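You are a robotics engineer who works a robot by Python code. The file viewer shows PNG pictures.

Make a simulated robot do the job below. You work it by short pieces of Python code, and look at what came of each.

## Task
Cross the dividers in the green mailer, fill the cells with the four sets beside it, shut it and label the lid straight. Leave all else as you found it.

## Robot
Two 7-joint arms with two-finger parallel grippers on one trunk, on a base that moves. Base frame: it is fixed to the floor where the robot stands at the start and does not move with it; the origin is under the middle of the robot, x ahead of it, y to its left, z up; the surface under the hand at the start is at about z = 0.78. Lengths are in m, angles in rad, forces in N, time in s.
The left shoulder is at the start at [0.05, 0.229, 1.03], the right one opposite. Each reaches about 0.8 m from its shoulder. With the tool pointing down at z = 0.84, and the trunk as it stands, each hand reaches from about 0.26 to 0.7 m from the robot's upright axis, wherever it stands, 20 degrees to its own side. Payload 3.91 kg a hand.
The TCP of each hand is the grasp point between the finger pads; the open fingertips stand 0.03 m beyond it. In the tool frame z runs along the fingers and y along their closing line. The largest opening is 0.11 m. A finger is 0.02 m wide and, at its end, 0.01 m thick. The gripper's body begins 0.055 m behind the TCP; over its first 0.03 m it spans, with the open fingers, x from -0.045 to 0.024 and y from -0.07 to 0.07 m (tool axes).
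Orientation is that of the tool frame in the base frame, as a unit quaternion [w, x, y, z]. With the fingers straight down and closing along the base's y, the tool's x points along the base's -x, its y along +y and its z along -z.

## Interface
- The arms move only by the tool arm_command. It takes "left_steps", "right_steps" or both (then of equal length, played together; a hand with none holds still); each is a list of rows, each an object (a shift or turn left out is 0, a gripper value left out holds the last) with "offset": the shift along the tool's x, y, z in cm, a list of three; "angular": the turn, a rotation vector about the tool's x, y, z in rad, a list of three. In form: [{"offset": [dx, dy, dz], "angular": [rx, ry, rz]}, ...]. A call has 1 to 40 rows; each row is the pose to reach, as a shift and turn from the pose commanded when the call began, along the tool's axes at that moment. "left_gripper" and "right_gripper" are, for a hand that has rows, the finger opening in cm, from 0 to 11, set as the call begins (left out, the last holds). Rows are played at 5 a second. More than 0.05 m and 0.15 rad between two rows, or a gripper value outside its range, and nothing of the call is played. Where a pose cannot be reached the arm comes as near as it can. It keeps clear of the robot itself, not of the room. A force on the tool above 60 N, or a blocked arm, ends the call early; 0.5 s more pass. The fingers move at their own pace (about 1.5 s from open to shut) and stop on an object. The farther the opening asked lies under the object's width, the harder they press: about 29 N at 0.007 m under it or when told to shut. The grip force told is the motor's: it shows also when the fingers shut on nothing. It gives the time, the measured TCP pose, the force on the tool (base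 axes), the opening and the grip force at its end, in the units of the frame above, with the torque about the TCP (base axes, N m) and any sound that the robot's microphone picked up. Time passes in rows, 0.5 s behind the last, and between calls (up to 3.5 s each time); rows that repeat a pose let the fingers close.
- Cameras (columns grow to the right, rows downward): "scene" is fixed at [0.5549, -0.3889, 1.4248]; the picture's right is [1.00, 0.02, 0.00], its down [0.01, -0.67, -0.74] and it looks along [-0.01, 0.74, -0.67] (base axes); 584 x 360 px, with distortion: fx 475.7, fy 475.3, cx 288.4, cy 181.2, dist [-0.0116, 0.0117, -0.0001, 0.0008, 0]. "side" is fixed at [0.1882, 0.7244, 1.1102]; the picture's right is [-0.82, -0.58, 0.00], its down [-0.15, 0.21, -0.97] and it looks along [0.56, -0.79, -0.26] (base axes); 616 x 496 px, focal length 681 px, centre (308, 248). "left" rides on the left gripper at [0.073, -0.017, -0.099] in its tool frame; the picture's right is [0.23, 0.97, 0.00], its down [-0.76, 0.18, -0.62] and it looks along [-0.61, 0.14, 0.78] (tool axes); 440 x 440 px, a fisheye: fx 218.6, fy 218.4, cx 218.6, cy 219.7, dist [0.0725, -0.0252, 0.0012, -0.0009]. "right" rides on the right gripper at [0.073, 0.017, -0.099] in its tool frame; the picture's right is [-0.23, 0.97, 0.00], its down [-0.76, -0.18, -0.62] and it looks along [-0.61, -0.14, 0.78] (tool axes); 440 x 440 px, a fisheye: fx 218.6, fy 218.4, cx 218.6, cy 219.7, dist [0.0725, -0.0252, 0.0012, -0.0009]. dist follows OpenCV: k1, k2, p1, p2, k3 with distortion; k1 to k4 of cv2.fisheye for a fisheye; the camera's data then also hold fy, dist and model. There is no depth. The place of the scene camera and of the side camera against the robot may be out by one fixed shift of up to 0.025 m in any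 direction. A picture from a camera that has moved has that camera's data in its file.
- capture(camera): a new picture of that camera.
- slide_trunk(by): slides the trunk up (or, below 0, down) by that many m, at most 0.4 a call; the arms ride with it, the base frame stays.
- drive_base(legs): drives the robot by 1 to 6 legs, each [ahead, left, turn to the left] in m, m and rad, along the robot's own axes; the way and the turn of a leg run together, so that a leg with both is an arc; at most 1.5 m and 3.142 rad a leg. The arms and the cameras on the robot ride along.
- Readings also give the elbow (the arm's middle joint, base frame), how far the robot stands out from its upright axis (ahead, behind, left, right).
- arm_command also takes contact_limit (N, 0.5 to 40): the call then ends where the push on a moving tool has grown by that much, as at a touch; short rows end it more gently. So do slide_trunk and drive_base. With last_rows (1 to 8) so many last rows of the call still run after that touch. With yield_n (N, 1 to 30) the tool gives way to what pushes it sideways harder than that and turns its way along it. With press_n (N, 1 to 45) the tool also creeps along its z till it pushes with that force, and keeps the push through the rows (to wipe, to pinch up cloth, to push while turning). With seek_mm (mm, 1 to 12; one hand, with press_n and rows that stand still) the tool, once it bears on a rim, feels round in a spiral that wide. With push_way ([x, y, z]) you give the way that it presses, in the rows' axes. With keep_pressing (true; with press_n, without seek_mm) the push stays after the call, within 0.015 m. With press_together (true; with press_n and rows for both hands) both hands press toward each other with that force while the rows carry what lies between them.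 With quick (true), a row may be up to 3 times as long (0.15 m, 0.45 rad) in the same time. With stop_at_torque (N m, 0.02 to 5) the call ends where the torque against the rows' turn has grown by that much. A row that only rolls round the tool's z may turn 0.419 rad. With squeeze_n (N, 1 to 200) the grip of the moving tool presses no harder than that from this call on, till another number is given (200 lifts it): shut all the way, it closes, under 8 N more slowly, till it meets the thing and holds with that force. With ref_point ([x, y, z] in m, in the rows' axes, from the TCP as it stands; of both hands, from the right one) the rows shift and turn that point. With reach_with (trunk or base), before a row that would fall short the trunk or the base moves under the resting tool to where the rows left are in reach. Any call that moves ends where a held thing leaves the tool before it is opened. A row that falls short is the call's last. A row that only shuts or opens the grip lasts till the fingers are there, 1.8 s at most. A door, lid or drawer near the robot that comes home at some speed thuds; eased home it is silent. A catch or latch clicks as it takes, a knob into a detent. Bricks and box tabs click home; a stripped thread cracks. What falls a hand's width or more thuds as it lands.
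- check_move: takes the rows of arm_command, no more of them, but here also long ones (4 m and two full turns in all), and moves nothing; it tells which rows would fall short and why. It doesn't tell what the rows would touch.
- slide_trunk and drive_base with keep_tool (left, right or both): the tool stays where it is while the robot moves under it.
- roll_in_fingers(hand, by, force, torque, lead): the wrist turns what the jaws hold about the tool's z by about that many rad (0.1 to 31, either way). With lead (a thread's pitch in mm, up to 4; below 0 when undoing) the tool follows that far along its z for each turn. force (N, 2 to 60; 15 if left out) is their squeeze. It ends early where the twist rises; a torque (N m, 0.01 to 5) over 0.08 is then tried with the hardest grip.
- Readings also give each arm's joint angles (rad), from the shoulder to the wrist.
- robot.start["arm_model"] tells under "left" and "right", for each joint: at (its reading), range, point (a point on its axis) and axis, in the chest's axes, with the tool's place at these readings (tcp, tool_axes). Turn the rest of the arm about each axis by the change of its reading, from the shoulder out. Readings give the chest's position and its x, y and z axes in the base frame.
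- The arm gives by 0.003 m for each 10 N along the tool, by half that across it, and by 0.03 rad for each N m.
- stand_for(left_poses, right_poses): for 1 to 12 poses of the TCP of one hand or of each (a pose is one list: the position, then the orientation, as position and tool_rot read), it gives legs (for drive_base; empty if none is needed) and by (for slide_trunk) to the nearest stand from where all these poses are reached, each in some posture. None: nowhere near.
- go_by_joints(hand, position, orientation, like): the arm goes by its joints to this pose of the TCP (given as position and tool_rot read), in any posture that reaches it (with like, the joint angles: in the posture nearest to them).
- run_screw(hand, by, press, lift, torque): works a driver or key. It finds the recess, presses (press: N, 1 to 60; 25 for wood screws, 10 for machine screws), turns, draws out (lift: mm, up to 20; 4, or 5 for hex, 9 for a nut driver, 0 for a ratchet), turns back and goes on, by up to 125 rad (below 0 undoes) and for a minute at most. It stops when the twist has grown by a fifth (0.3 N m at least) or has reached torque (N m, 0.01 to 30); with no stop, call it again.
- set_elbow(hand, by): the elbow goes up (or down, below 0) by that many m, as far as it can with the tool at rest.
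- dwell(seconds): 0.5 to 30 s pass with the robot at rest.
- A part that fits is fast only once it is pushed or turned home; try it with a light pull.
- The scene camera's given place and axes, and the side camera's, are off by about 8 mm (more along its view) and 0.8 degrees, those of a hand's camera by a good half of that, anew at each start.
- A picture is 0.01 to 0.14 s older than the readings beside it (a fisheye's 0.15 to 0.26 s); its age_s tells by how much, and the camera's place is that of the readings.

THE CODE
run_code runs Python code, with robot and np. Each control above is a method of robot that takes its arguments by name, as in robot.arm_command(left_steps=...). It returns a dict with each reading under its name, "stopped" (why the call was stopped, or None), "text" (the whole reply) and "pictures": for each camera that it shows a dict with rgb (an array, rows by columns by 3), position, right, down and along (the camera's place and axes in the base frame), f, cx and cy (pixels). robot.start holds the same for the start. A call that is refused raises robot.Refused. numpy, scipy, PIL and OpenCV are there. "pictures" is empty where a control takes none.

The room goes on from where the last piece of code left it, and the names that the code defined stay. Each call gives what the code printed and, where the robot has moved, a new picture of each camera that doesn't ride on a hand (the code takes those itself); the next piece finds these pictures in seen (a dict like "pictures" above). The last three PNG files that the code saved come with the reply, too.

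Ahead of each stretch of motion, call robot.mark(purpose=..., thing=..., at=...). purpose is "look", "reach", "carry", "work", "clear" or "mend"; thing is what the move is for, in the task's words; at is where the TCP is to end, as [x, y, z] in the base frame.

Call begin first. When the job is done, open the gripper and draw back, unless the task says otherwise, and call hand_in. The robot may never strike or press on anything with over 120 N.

Request:
begin()

```text
The code runs in /workdir/runs/start0.
t: 0.0
left_position: [0.3839, 0.257, 0.9692]
left_tool_rot: [0.0, 0.001, 1.0, 0.0]
left_ft_force: [-0.4, 0.7, -0.3]
left_torque: [-0.06, -0.02, -0.01]
left_gripper_width: 0.1099
left_finger_force: 0.0
left_joint angles: [1.503, 1.002, -1.04, 2.018, 1.752, -2.011, 1.047]
left_elbow: [0.2316, 0.4814, 1.0267]
right_position: [0.4117, -0.0656, 0.9831]
right_tool_rot: [0.001, 0.0, 1.0, 0.0]
right_ft_force: [-0.6, 1.0, -0.4]
right_torque: [0.04, 0.03, -0.02]
right_gripper_width: 0.11
right_finger_force: 0.1
right_joint angles: [1.855, 0.459, -1.459, 1.754, -1.274, 1.752, -1.803]
right_elbow: [0.3233, -0.3466, 1.1123]
trunk travel left (down, up): [-0.25, 0.253]
robot x, y, heading: [-0.0019, 0.0033, 0.004]
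stands out: [0.456, 0.295, 0.551, 0.407]
chest position: [0.0003, 0.0001, 1.0304]
chest axes: [[1.0, 0.0, 0.0], [0.0, 1.0, 0.0], [0.0, 0.0, 1.0]]
at 0 s; pictures: scene, side
```

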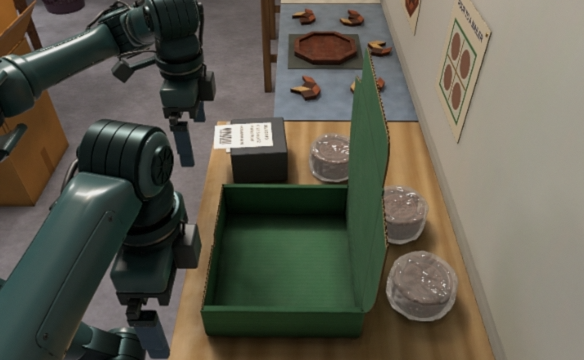

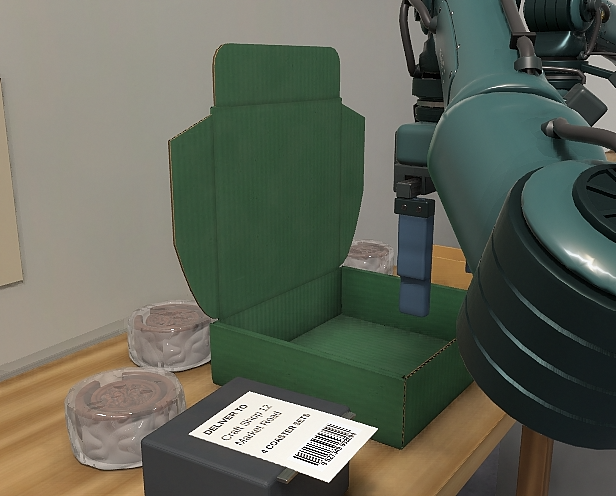

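```python
from PIL import Image
import json
print(robot.start.keys())
print(robot.start['text'])
P={}
for c in ['scene','side','left','right']:
    r=robot.capture(camera=c)
    print(r.keys())
    p=r['pictures'][c]; P[c]=p
    print(c,{k:v for k,v in p.items() if k!='rgb'})
for c in ['left','right']:
    Image.fromarray(P[c]['rgb']).resize((1100,1100),Image.BICUBIC).save(f'{c}0.png')
Image.fromarray(P['scene']['rgb']).resize((584*3,360*3),Image.BICUBIC).save(f'scene0.png')
print(robot.start['arm_model'])
```

```text
dict_keys(['stopped', 'text', 't', 'left_position', 'left_tool_rot', 'left_ft_force', 'left_torque', 'left_gripper_width', 'left_finger_force', 'left_joint angles', 'left_elbow', 'right_position', 'right_tool_rot', 'right_ft_force', 'right_torque', 'right_gripper_width', 'right_finger_force', 'right_joint angles', 'right_elbow', 'trunk travel left (down, up)', 'robot x, y, heading', 'stands out', 'chest position', 'chest axes', 'pictures', 'arm_model'])
t: 0.0
left_position: [0.3839, 0.257, 0.9692]
left_tool_rot: [0.0, 0.001, 1.0, 0.0]
left_ft_force: [-0.4, 0.7, -0.3]
left_torque: [-0.06, -0.02, -0.01]
left_gripper_width: 0.1099
left_finger_force: 0.0
left_joint angles: [1.503, 1.002, -1.04, 2.018, 1.752, -2.011, 1.047]
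left_elbow: [0.2316, 0.4814, 1.0267]
right_position: [0.4117, -0.0656, 0.9831]
right_tool_rot: [0.001, 0.0, 1.0, 0.0]
right_ft_force: [-0.6, 1.0, -0.4]
right_torque: [0.04, 0.03, -0.02]
right_gripper_width: 0.11
right_finger_force: 0.1
right_joint angles: [1.855, 0.459, -1.459, 1.754, -1.274, 1.752, -1.803]
right_elbow: [0.3233, -0.3466, 1.1123]
trunk travel left (down, up): [-0.25, 0.253]
robot x, y, heading: [-0.0019, 0.0033, 0.004]
stands out: [0.456, 0.295, 0.551, 0.407]
chest position: [0.0003, 0.0001, 1.0304]
chest axes: [[1.0, 0.0, 0.0], [0.0, 1.0, 0.0], [0.0, 0.0, 1.0]]
dict_keys(['stopped', 'text', 'taken', 'pictures'])
scene {'position': array([ 0.5549, -0.3889,  1.4248]), 'right': array([0.9999, 0.0169, 0.    ]), 'down': array([ 0.0114, -0.6745, -0.7382]), 'along': array([-0.0124,  0.738 , -0.6746]), 'f': 475.7, 'cx': 288.4, 'cy': 181.2, 'fy': 475.3, 'dist': array([-0.0116,  0.0117, -0.0001,  0.0008,  0.    ]), 'model': 'radial', 'age_s': 0.095}
dict_keys(['stopped', 'text', 'taken', 'pictures'])
side {'position': array([0.1882, 0.7244, 1.1102]), 'right': array([-0.8171, -0.5765,  0.    ]), 'down': array([-0.1483,  0.2102, -0.9663]), 'along': array([ 0.5571, -0.7896, -0.2573]), 'f': 681.4, 'cx': 308.0, 'cy': 248.0, 'age_s': 0.072}
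dict_keys(['stopped', 'text', 'taken', 'pictures'])
left {'position': array([0.3104, 0.2388, 1.068 ]), 'right': array([-0.2265,  0.974 , -0.0018]), 'down': array([0.7606, 0.178 , 0.6244]), 'along': array([ 0.6085,  0.1401, -0.7811]), 'f': 218.6, 'cx': 218.6, 'cy': 219.7, 'fy': 218.4, 'dist': array([ 0.0725, -0.0252,  0.0012, -0.0009]), 'model': 'fisheye', 'age_s': 0.19}
dict_keys(['stopped', 'text', 'taken', 'pictures'])
right {'position': array([ 0.338 , -0.0486,  1.0797]), 'right': array([ 0.2281,  0.9737, -0.0011]), 'down': array([ 0.7629, -0.178 ,  0.6215]), 'along': array([ 0.6049, -0.1427, -0.7834]), 'f': 218.6, 'cx': 218.6, 'cy': 219.7, 'fy': 218.4, 'dist': array([ 0.0725, -0.0252,  0.0012, -0.0009]), 'model': 'fisheye', 'age_s': 0.246}
{'left': {'at': [1.50273, 1.00095, -1.04091, 2.01743, 1.75214, -2.0101, 1.04755], 'range': [[-1.15192, 2.96706], [-0.40143, 2.56563], [-2.56563, 2.56563], [0.03491, 2.51327], [-2.86234, 2.86234], [-2.00713, 2.00713], [-3.00197, 3.00197]], 'point': [[0.05, 0.1646, 0.0], [0.05, 0.229, 0.0], [0.1001, 0.3073, -0.0034], [0.232, 0.4807, -0.0023], [0.2917, 0.4167, 0.0419], [0.384, 0.2568, 0.1288], [0.384, 0.2568, 0.0738]], 'axis': [[0.0, -1.0, 0.0], [0.068, 0.0, 0.9977], [-0.5382, -0.842, 0.0367], [0.3659, -0.2726, -0.8898], [-0.4523, 0.7835, -0.426], [-0.866, -0.5001, -0.0002], [-0.0006, 0.0007, 1.0]], 'slides': [False, False, False, False, False, False, False], 'tcp': [0.3841, 0.2567, -0.0612], 'tool_axes': [[-1.0, -0.0004, -0.0006], [-0.0004, 1.0, -0.0007], [0.0006, -0.0007, -1.0]]}, 'right': {'at': [1.85441, 0.45832, -1.45962, 1.75458, -1.27339, 1.75161, -1.80362], 'range': [[-1.15192, 2.96706], [-0.40143, 2.56563], [-2.56563, 2.56563], [0.03491, 2.51327], [-2.86234, 2.86234], [-2.00713, 2.00713], [-3.00197, 3.00197]], 'point': [[0.05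, -0.1646, 0.0], [0.05, -0.229, 0.0], [0.1301, -0.2701, 0.0233], [0.3247, -0.3483, 0.0824], [0.3649, -0.2619, 0.1054], [0.4112, -0.0666, 0.1421], [0.4113, -0.0667, 0.0871]], 'axis': [[0.0, -1.0, 0.0], [0.2799, 0.0, -0.96], [0.861, -0.4424, 0.251], [-0.3253, -0.0995, 0.9404], [0.2272, 0.9571, 0.1798], [-0.9729, 0.231, -0.0004], [0.0004, -0.0001, -1.0]], 'slides': [False, False, False, False, False, False, False], 'tcp': [0.4113, -0.0667, -0.0479], 'tool_axes': [[-1.0, 0.0003, -0.0004], [0.0003, 1.0, -0.0001], [0.0004, -0.0001, -1.0]]}}
at 0 s; pictures: left0.png, right0.png, scene0.png
```

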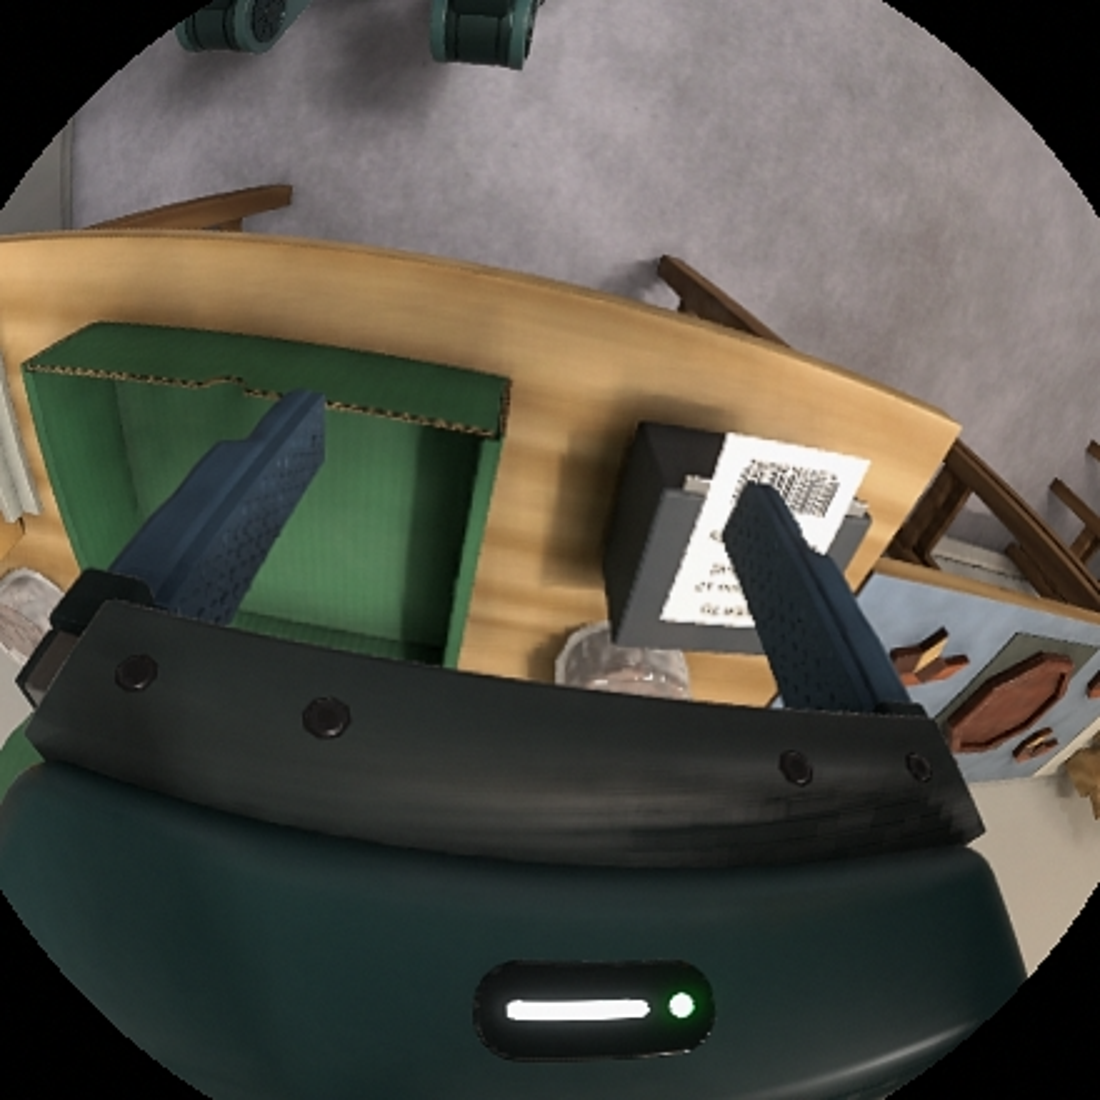

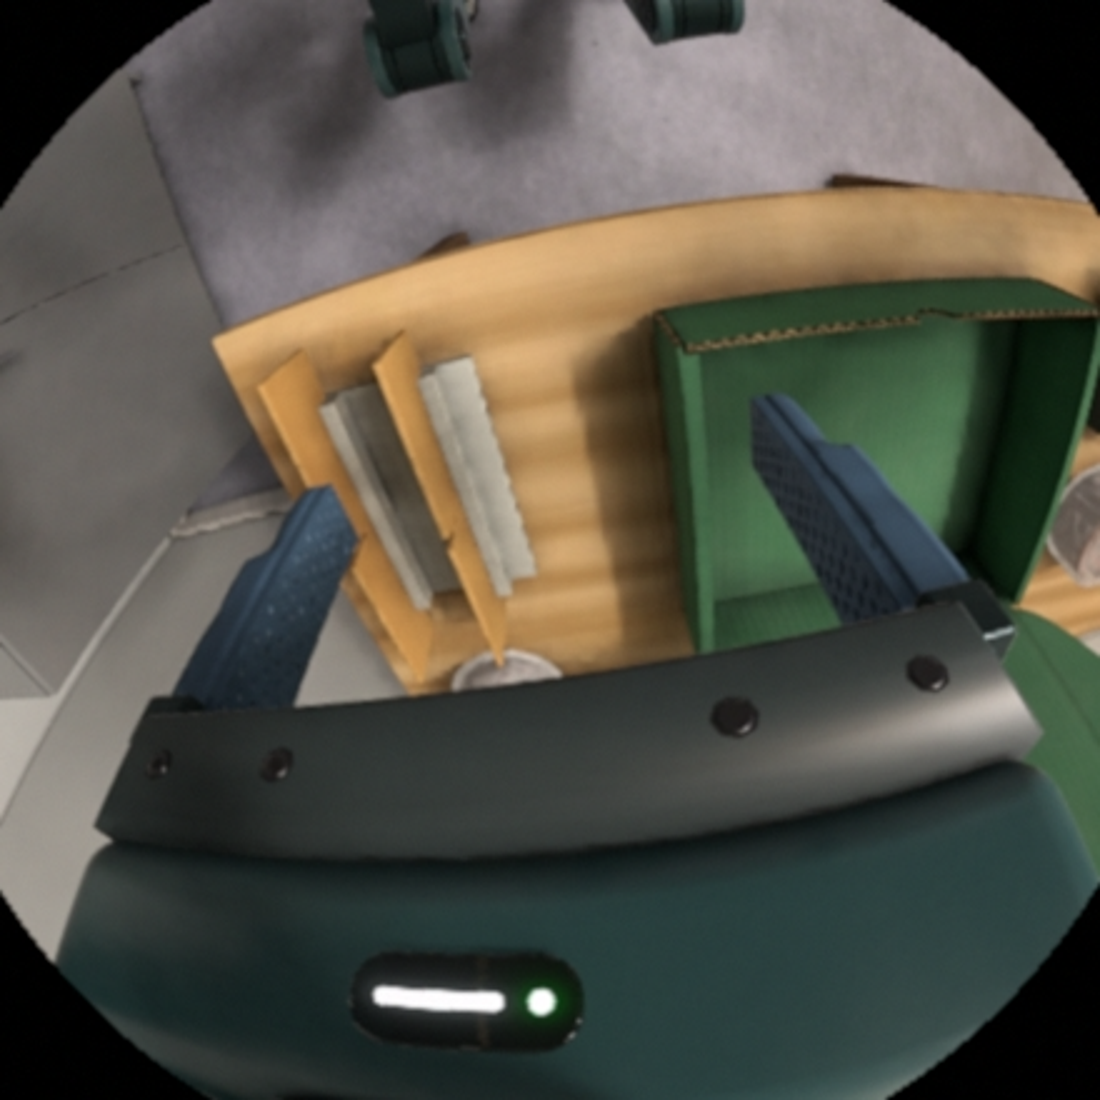

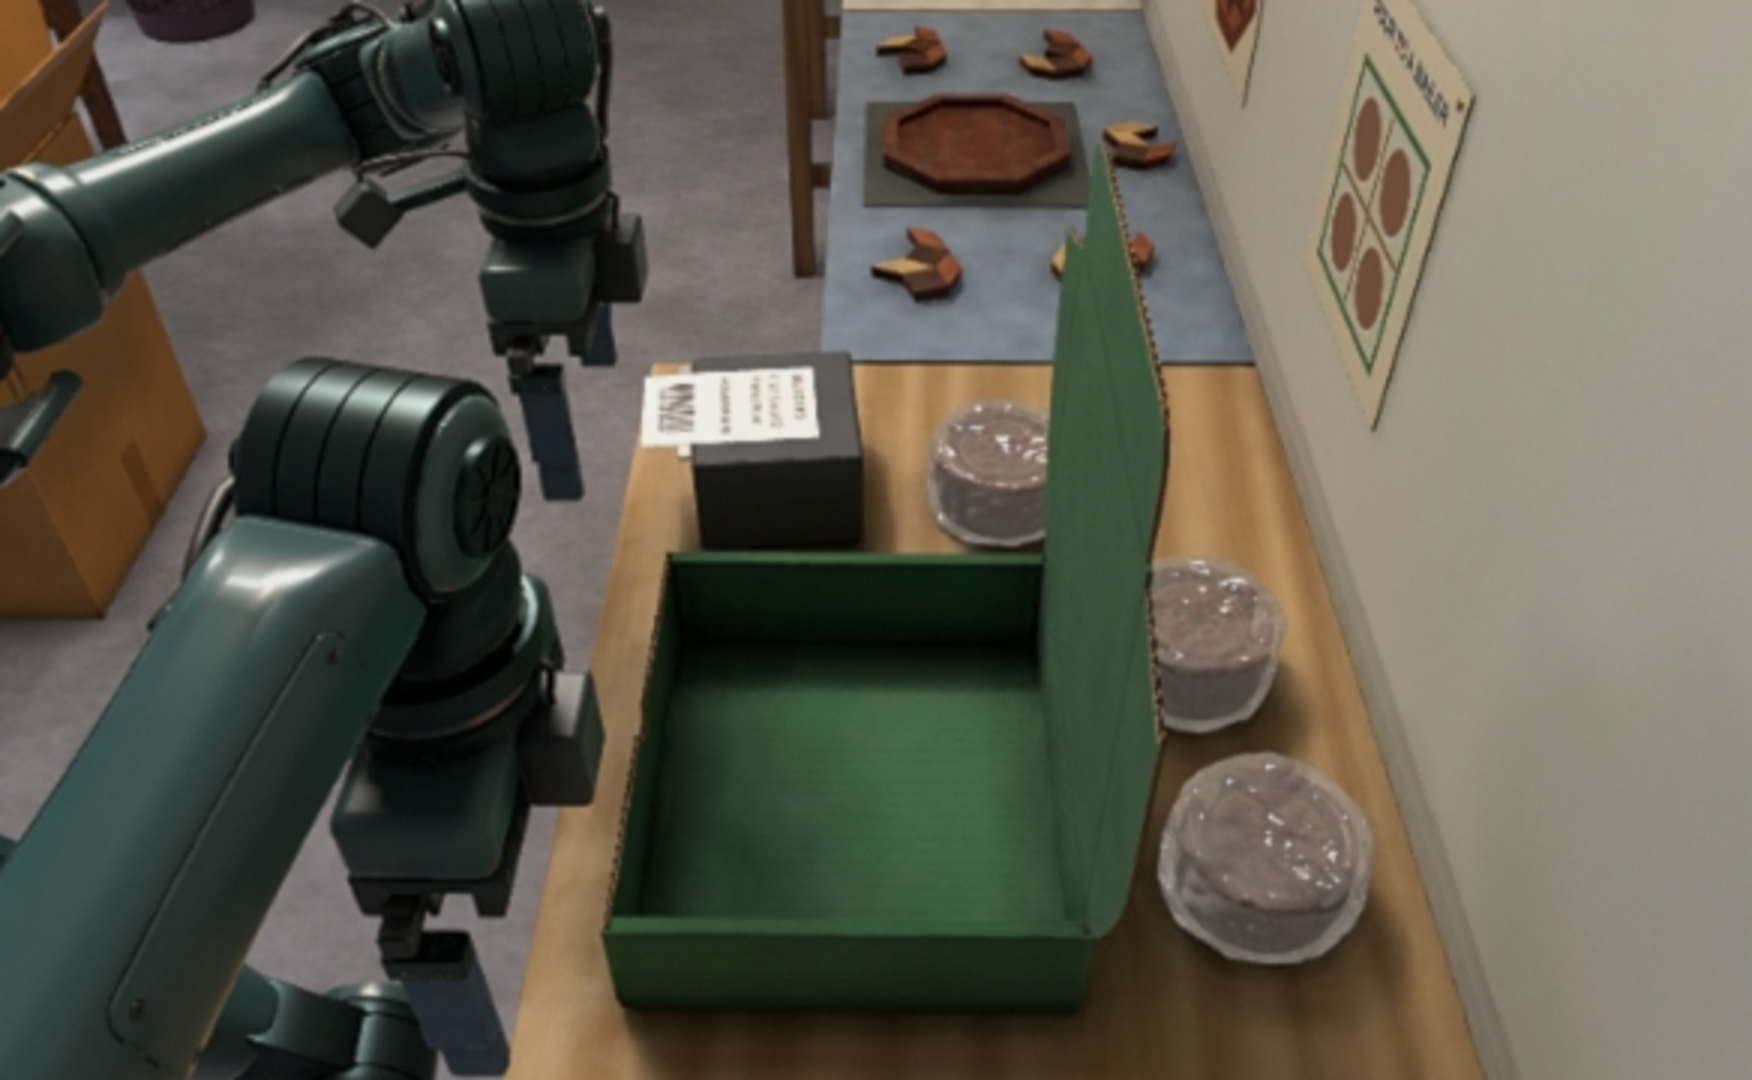

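```python
import cv2
from scipy.spatial.transform import Rotation as Rot
from PIL import ImageDraw
def camR(p): return np.array([p['right'],p['down'],p['along']],float)
def Kof(p): return np.array([[p['f'],0,p['cx']],[0,p.get('fy',p['f']),p['cy']],[0,0,1.]])
def ray(p,u,v):
    K=Kof(p); pt=np.array([[[u,v]]],float)
    m=p.get('model')
    if m=='fisheye':
        x=(u-K[0,2])/K[0,0]; y=(v-K[1,2])/K[1,1]; td=np.hypot(x,y); k=p['dist']; t=td
        for _ in range(30):
            f=t*(1+k[0]*t**2+k[1]*t**4+k[2]*t**6+k[3]*t**8)-td
            df=1+3*k[0]*t**2+5*k[1]*t**4+7*k[2]*t**6+9*k[3]*t**8
            t-=f/df
        d=np.array([np.sin(t)*x/max(td,1e-9),np.sin(t)*y/max(td,1e-9),np.cos(t)])
    elif m=='radial':
        x,y=cv2.undistortPoints(pt,K,np.array(p['dist'],float))[0,0]; d=np.array([x,y,1.])
    else:
        d=np.array([(u-K[0,2])/K[0,0],(v-K[1,2])/K[1,1],1.])
    d=camR(p).T@d
    return np.array(p['position'],float),d/np.linalg.norm(d)
def proj(p,X):
    X=np.atleast_2d(np.array(X,float)); c=(X-p['position'])@camR(p).T; K=Kof(p); m=p.get('model')
    if m=='fisheye':
        r=np.hypot(c[:,0],c[:,1]); t=np.arctan2(r,c[:,2]); k=p['dist']
        td=t*(1+k[0]*t**2+k[1]*t**4+k[2]*t**6+k[3]*t**8); s=td/np.maximum(r,1e-9)
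        x=c[:,0]*s;y=c[:,1]*s
    else:
        x=c[:,0]/c[:,2];y=c[:,1]/c[:,2]
        if m=='radial':
            k1,k2,p1,p2,k3=p['dist']; r2=x*x+y*y; g=1+k1*r2+k2*r2**2+k3*r2**3
            x,y=x*g+2*p1*x*y+p2*(r2+2*x*x), y*g+p1*(r2+2*y*y)+2*p2*x*y
    return np.stack([K[0,0]*x+K[0,2],K[1,1]*y+K[1,2]],1)
def onz(p,u,v,z):
    o,d=ray(p,u,v); return o+d*(z-o[2])/d[2]
def onplane(p,u,v,ax,val):
    o,d=ray(p,u,v); return o+d*(val-o[ax])/d[ax]
def tri(obs):
    A=np.zeros((3,3));b=np.zeros(3);R=[]
    for p,u,v in obs:
        o,d=ray(p,u,v);M=np.eye(3)-np.outer(d,d);A+=M;b+=M@o;R.append((o,M))
    X=np.linalg.solve(A,b)
    return X.round(4),[round(float(np.linalg.norm(M@(X-o)))*1000,1) for o,M in R]
def crop(p,box,s,name,pts=None,lines=None,step=10,gain=1.0):
    x0,y0,x1,y1=box
    a=np.clip(p['rgb'].astype(float)*gain,0,255).astype(np.uint8)
    im=Image.fromarray(a).crop(box).resize((int((x1-x0)*s),int((y1-y0)*s)),Image.BICUBIC)
    d=ImageDraw.Draw(im)
    T=lambda u,v:((u+0.5-x0)*s,(v+0.5-y0)*s)
    if step:
        for u in range((x0//step+1)*step,x1,step):
            X,_=T(u,0); d.line([X,0,X,7],fill=(255,255,0)); d.text((X+2,7),str(u),fill=(255,255,0))
        for v in range((y0//step+1)*step,y1,step):
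            _,Y=T(0,v); d.line([0,Y,7,Y],fill=(255,255,0)); d.text((9,Y-5),str(v),fill=(255,255,0))
    if pts is not None:
        for (u,v) in proj(p,pts):
            X,Y=T(u,v); d.ellipse([X-3,Y-3,X+3,Y+3],outline=(255,0,0))
    if lines is not None:
        for L in lines:
            L=np.array(L,float); Q=np.concatenate([np.linspace(L[i],L[i+1],12) for i in range(len(L)-1)])
            d.line([T(u,v) for u,v in proj(p,Q)],fill=(255,0,255),width=1)
    im.save(name)
P0=dict(P)
crop(P0['right'],(70,110,250,300),6,'a.png')
crop(P0['side'],(40,20,500,496),2.5,'b.png',step=20)
crop(P0['left'],(0,100,240,300),5,'c.png')
```

```text
at 0 s; pictures: a.png, b.png, c.png
```

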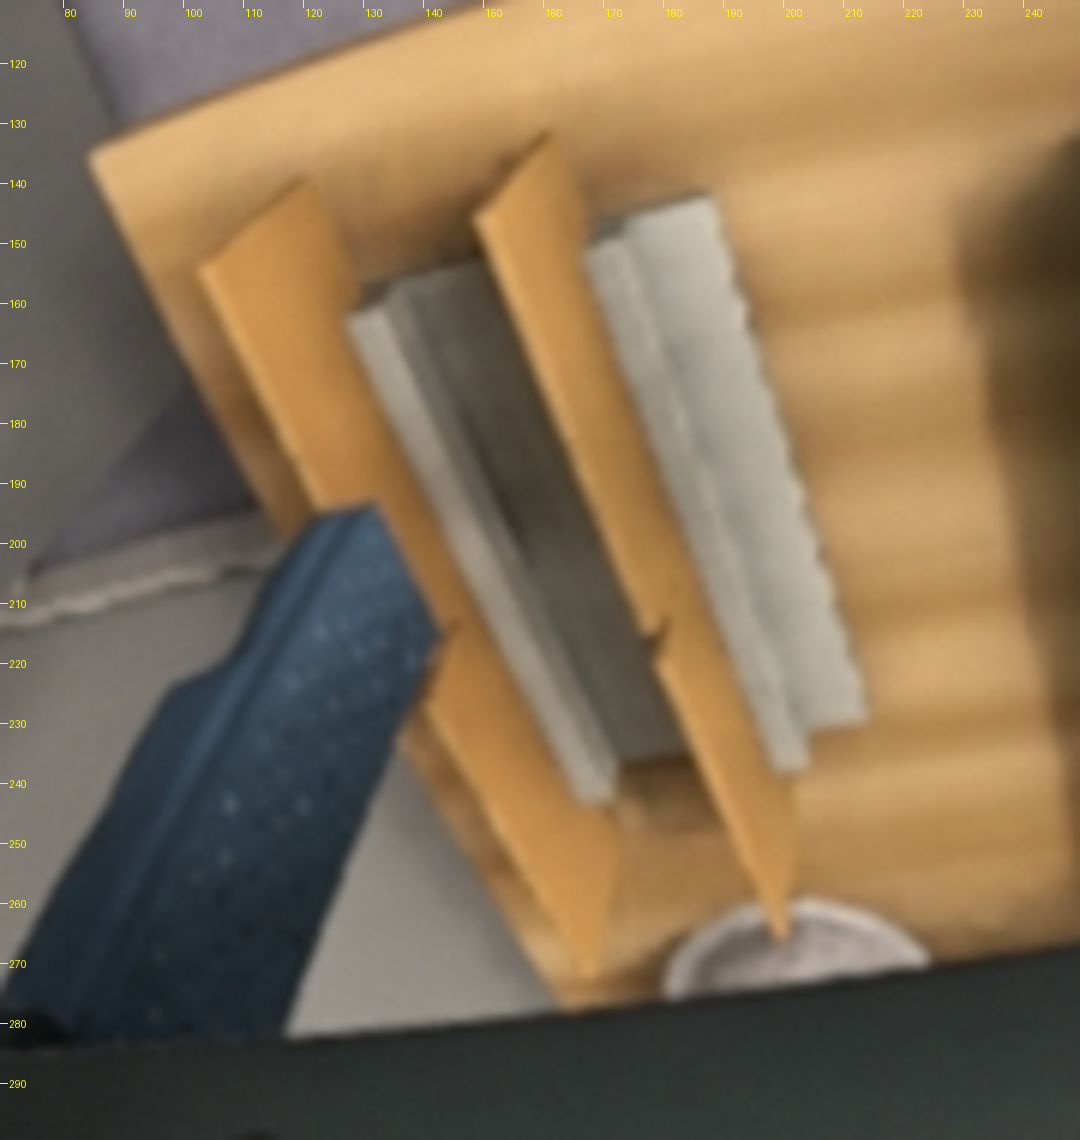

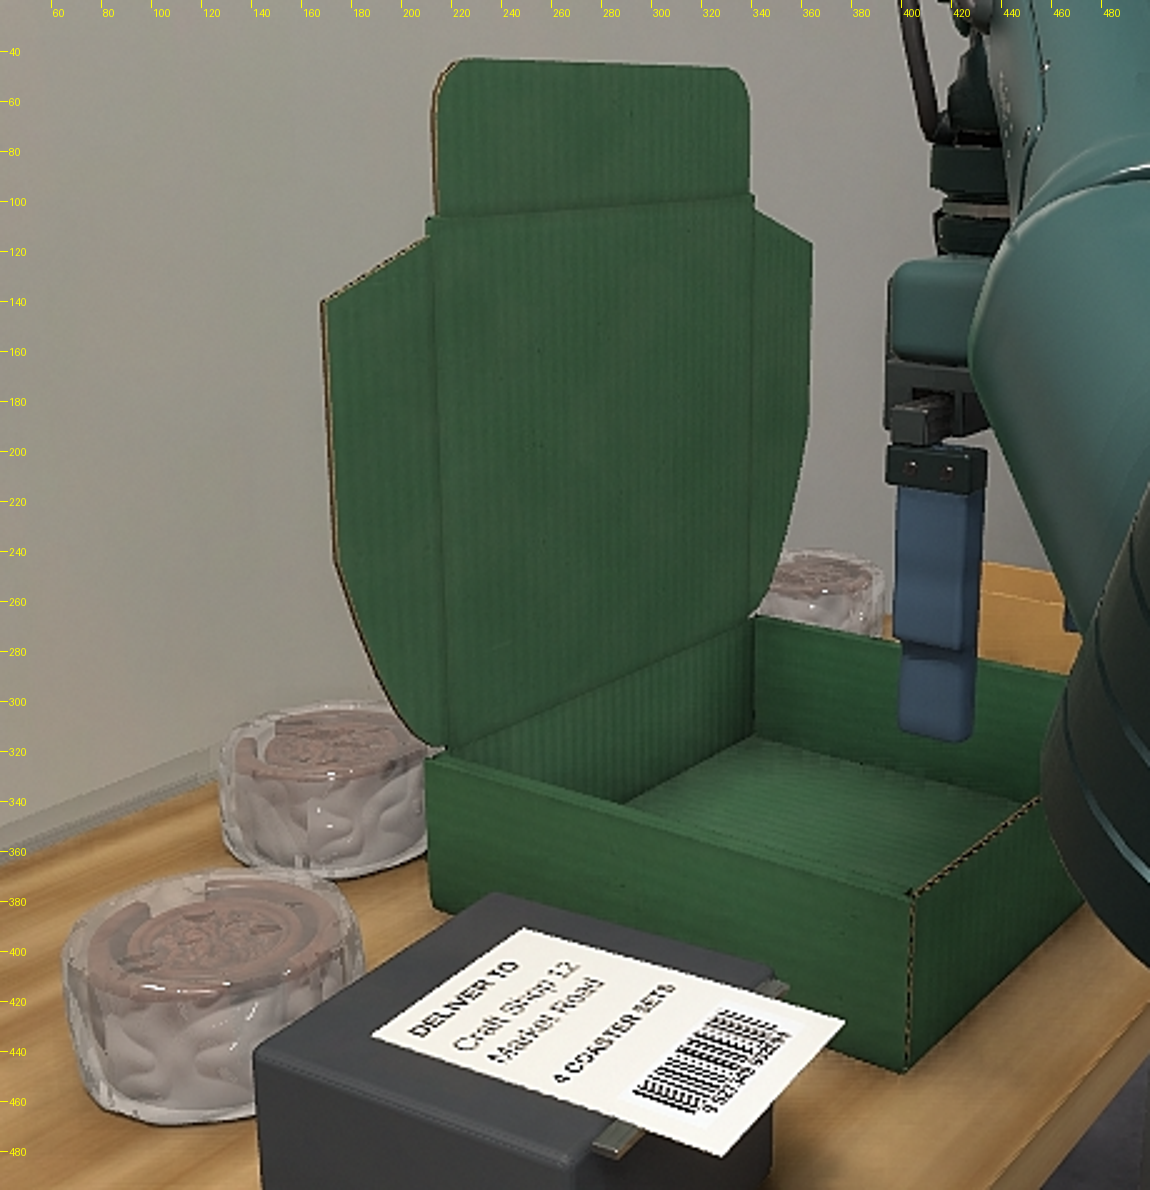

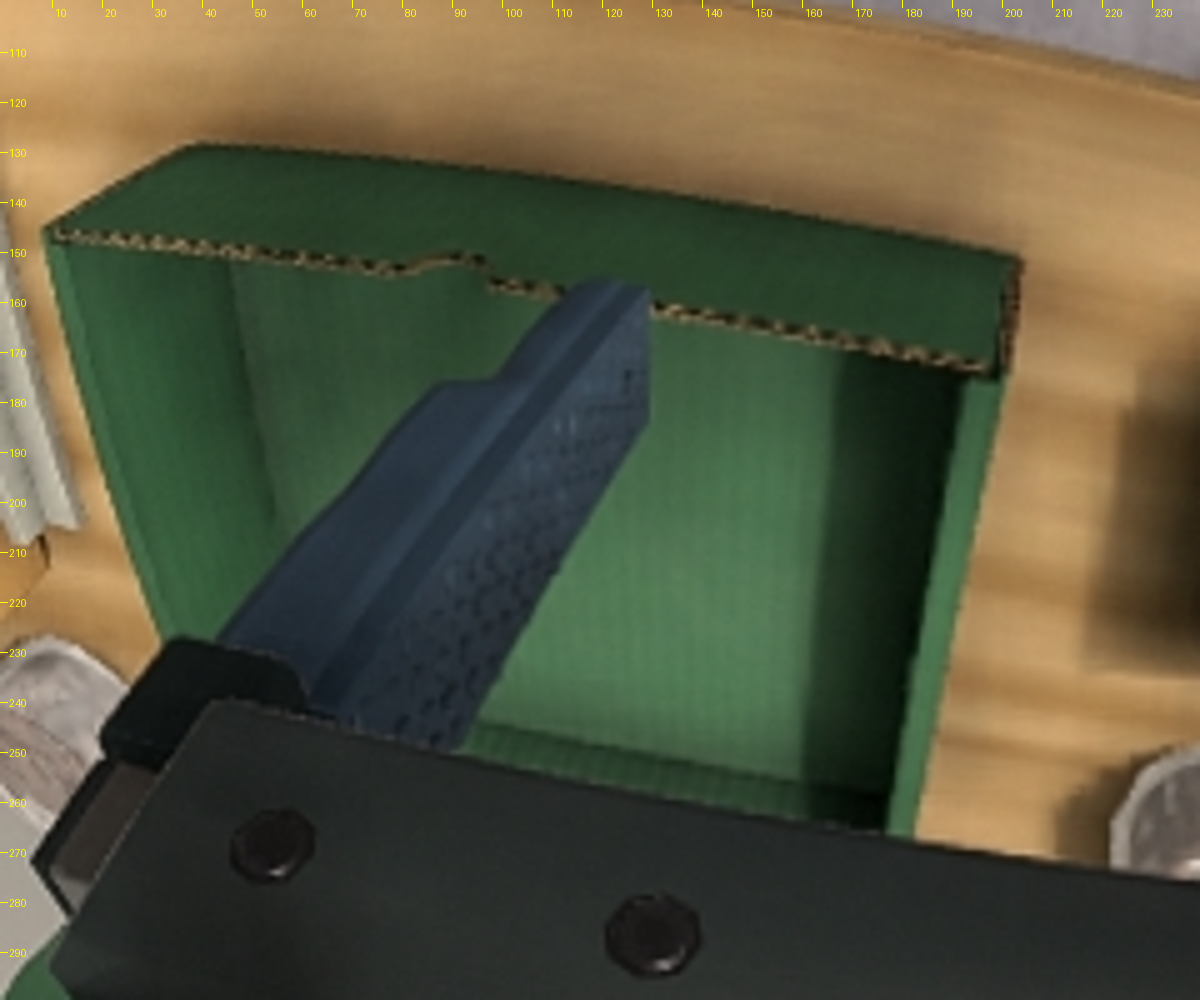

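```python
crop(P0['scene'],(190,100,470,350),5,'a.png',gain=1.4)
crop(P0['right'],(240,90,440,300),6,'b.png',gain=1.3)
crop(P0['left'],(210,140,400,300),6,'c.png',gain=1.2)
```

```text
at 0 s; pictures: a.png, b.png, c.png
```

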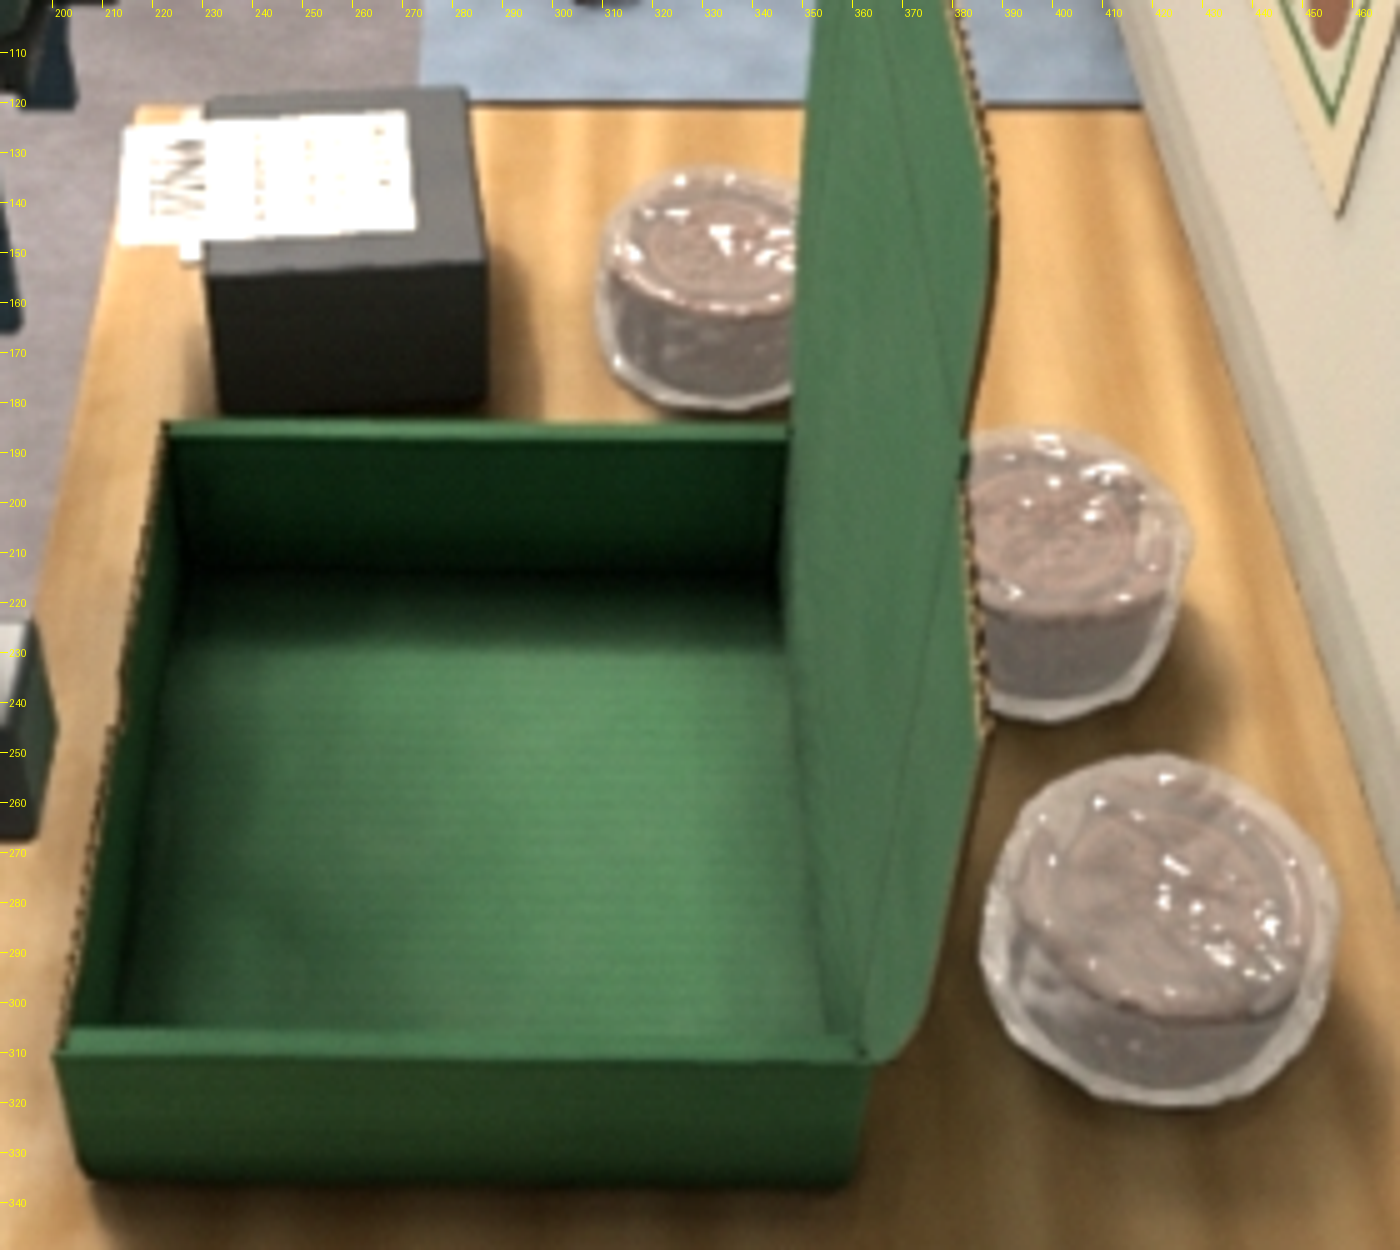

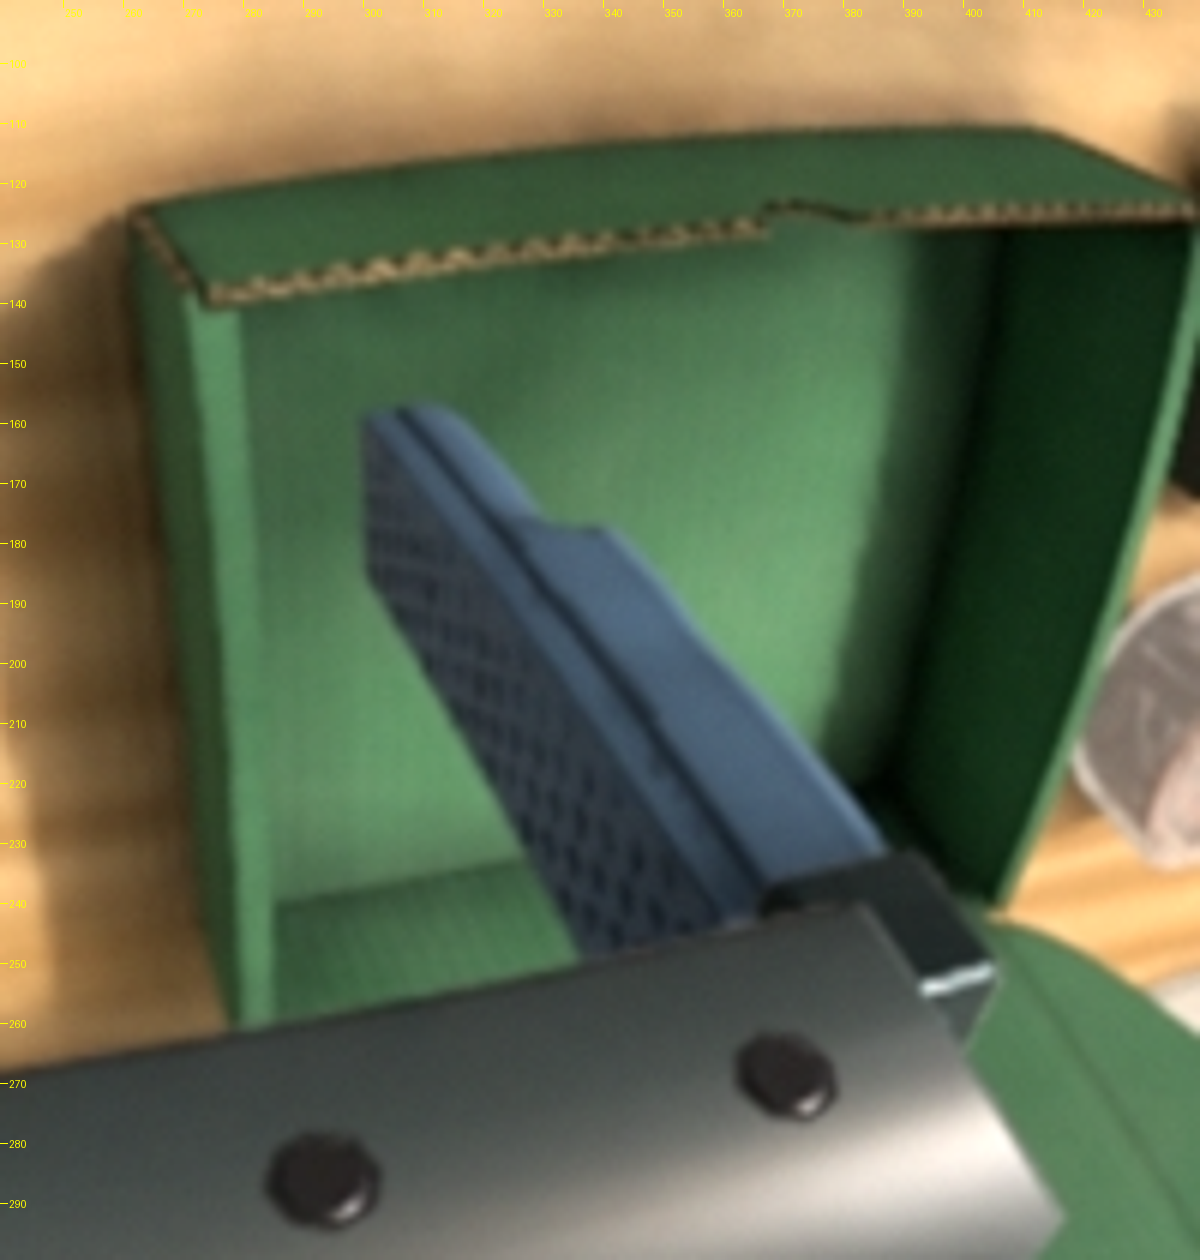

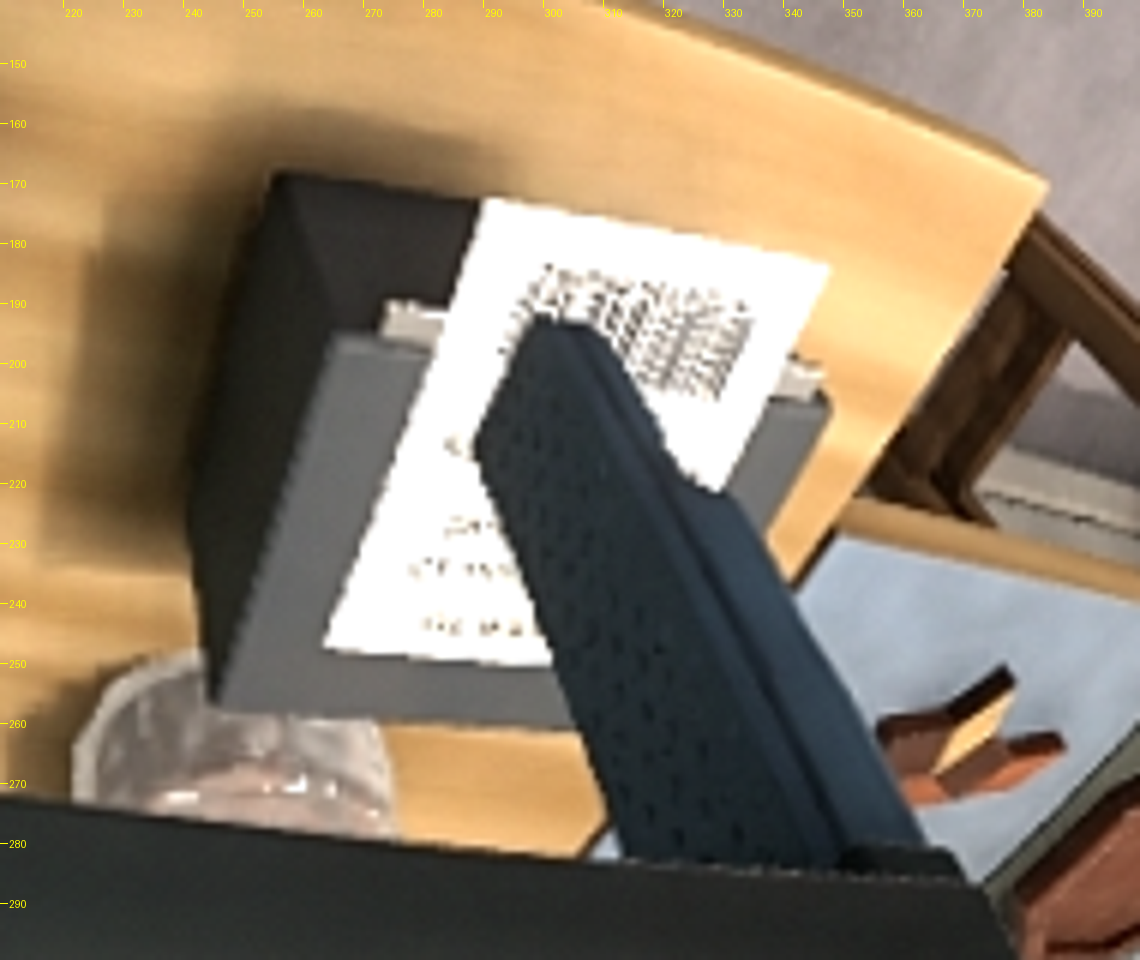

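```python
from scipy.optimize import least_squares
def qR(q): return Rot.from_quat([q[1],q[2],q[3],q[0]]).as_matrix()
S0=robot.start
TL=(np.array(S0['left_position']),qR(S0['left_tool_rot'])); TR=(np.array(S0['right_position']),qR(S0['right_tool_rot']))
def corr(p,c,Rt=None):
    # c: 3 shift, 3 rotvec ; in base axes for fixed cams, in tool axes for hand cams
    q=dict(p); dp=np.array(c[:3]); w=np.array(c[3:])
    if Rt is not None: dp=Rt@dp; w=Rt@w
    M=Rot.from_rotvec(w).as_matrix()
    q['position']=np.array(p['position'])+dp
    for k in ['right','down','along']: q[k]=M@np.array(p[k])
    return q
# finger overlay
def fingers(T,w):
    t,R=T; L=[]
    for s in (1,-1):
        L.append([t+R@np.array(v) for v in [(.01,s*w/2,-.04),(.01,s*w/2,.03),(-.01,s*w/2,.03),(-.01,s*w/2,-.04)]])
        L.append([t+R@np.array(v) for v in [(.01,s*w/2,.03),(.01,s*(w/2+.01),.03),(-.01,s*(w/2+.01),.03),(-.01,s*w/2,.03)]])
    return L
crop(P0['scene'],(110,100,230,360),5,'a.png',gain=1.5,lines=fingers(TL,.11)+fingers(TR,.11))
crop(P0['side'],(370,180,490,330),7,'b.png',gain=1.3,lines=fingers(TL,.11)+fingers(TR,.11))
crop(P0['right'],(70,130,380,290),4,'c.png',gain=1.3,lines=fingers(TR,.11))
OBS={
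'Lnr':[('left',290.3,172.3),('scene',212.8,148.5),('side',377.5,428)],
'Lnl':[('left',348,183.8),('scene',214.2,125),('side',328.5,482)],
'Lfr':[('left',263.3,247.5),('scene',272.7,145),('side',249,390.5)],
'Lfl':[('scene',270.7,121.8),('side',188.3,433)],
'FLt':[('side',404,377),('left',200,174),('scene',222,184),('right',439,124)],
'FLb':[('side',401.5,448.5),('left',204,151.5),('right',413,111)],
'FRt':[('scene',200.3,310),('left',8,145.5),('right',271,138)],
'FRb':[('scene',207,335),('left',37,128.5),('right',261,124)],
'BLt':[('side',210,323),('right',408,241),('scene',348,184.5)],
'BRt':[('scene',363,312),('side',342,265.5)],
'Tfl':[('left',384,170),('scene',217,120.5)],
}
for k,o in OBS.items(): print(k,tri([(P0[c],u,v) for c,u,v in o]))
```

```text
Lnr (array([0.3971, 0.3351, 0.8544]), [5.3, 5.8, 6.1])
Lnl (array([0.3892, 0.4113, 0.8559]), [5.5, 6.2, 5.3])
Lfr (array([0.512 , 0.3454, 0.8557]), [4.4, 5.1, 4.3])
Lfl (array([0.5071, 0.4164, 0.8562]), [2.8, 2.8])
FLt (array([0.4247, 0.2403, 0.8488]), [6.7, 3.6, 5.8, 3.4])
FLb (array([0.4222, 0.2446, 0.7875]), [4.4, 3.3, 1.3])
FRt (array([ 0.4216, -0.0179,  0.8482]), [7.5, 5.1, 8.7])
FRb (array([ 0.4225, -0.0184,  0.7812]), [7.6, 5.8, 9.4])
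BLt (array([0.6499, 0.2425, 0.85  ]), [4.5, 5.7, 6.6])
BRt (array([ 0.6551, -0.023 ,  0.8498]), [3.9, 3.9])
Tfl (array([0.3693, 0.5471, 0.7662]), [2.3, 2.3])
at 0 s; pictures: a.png, b.png, c.png
```

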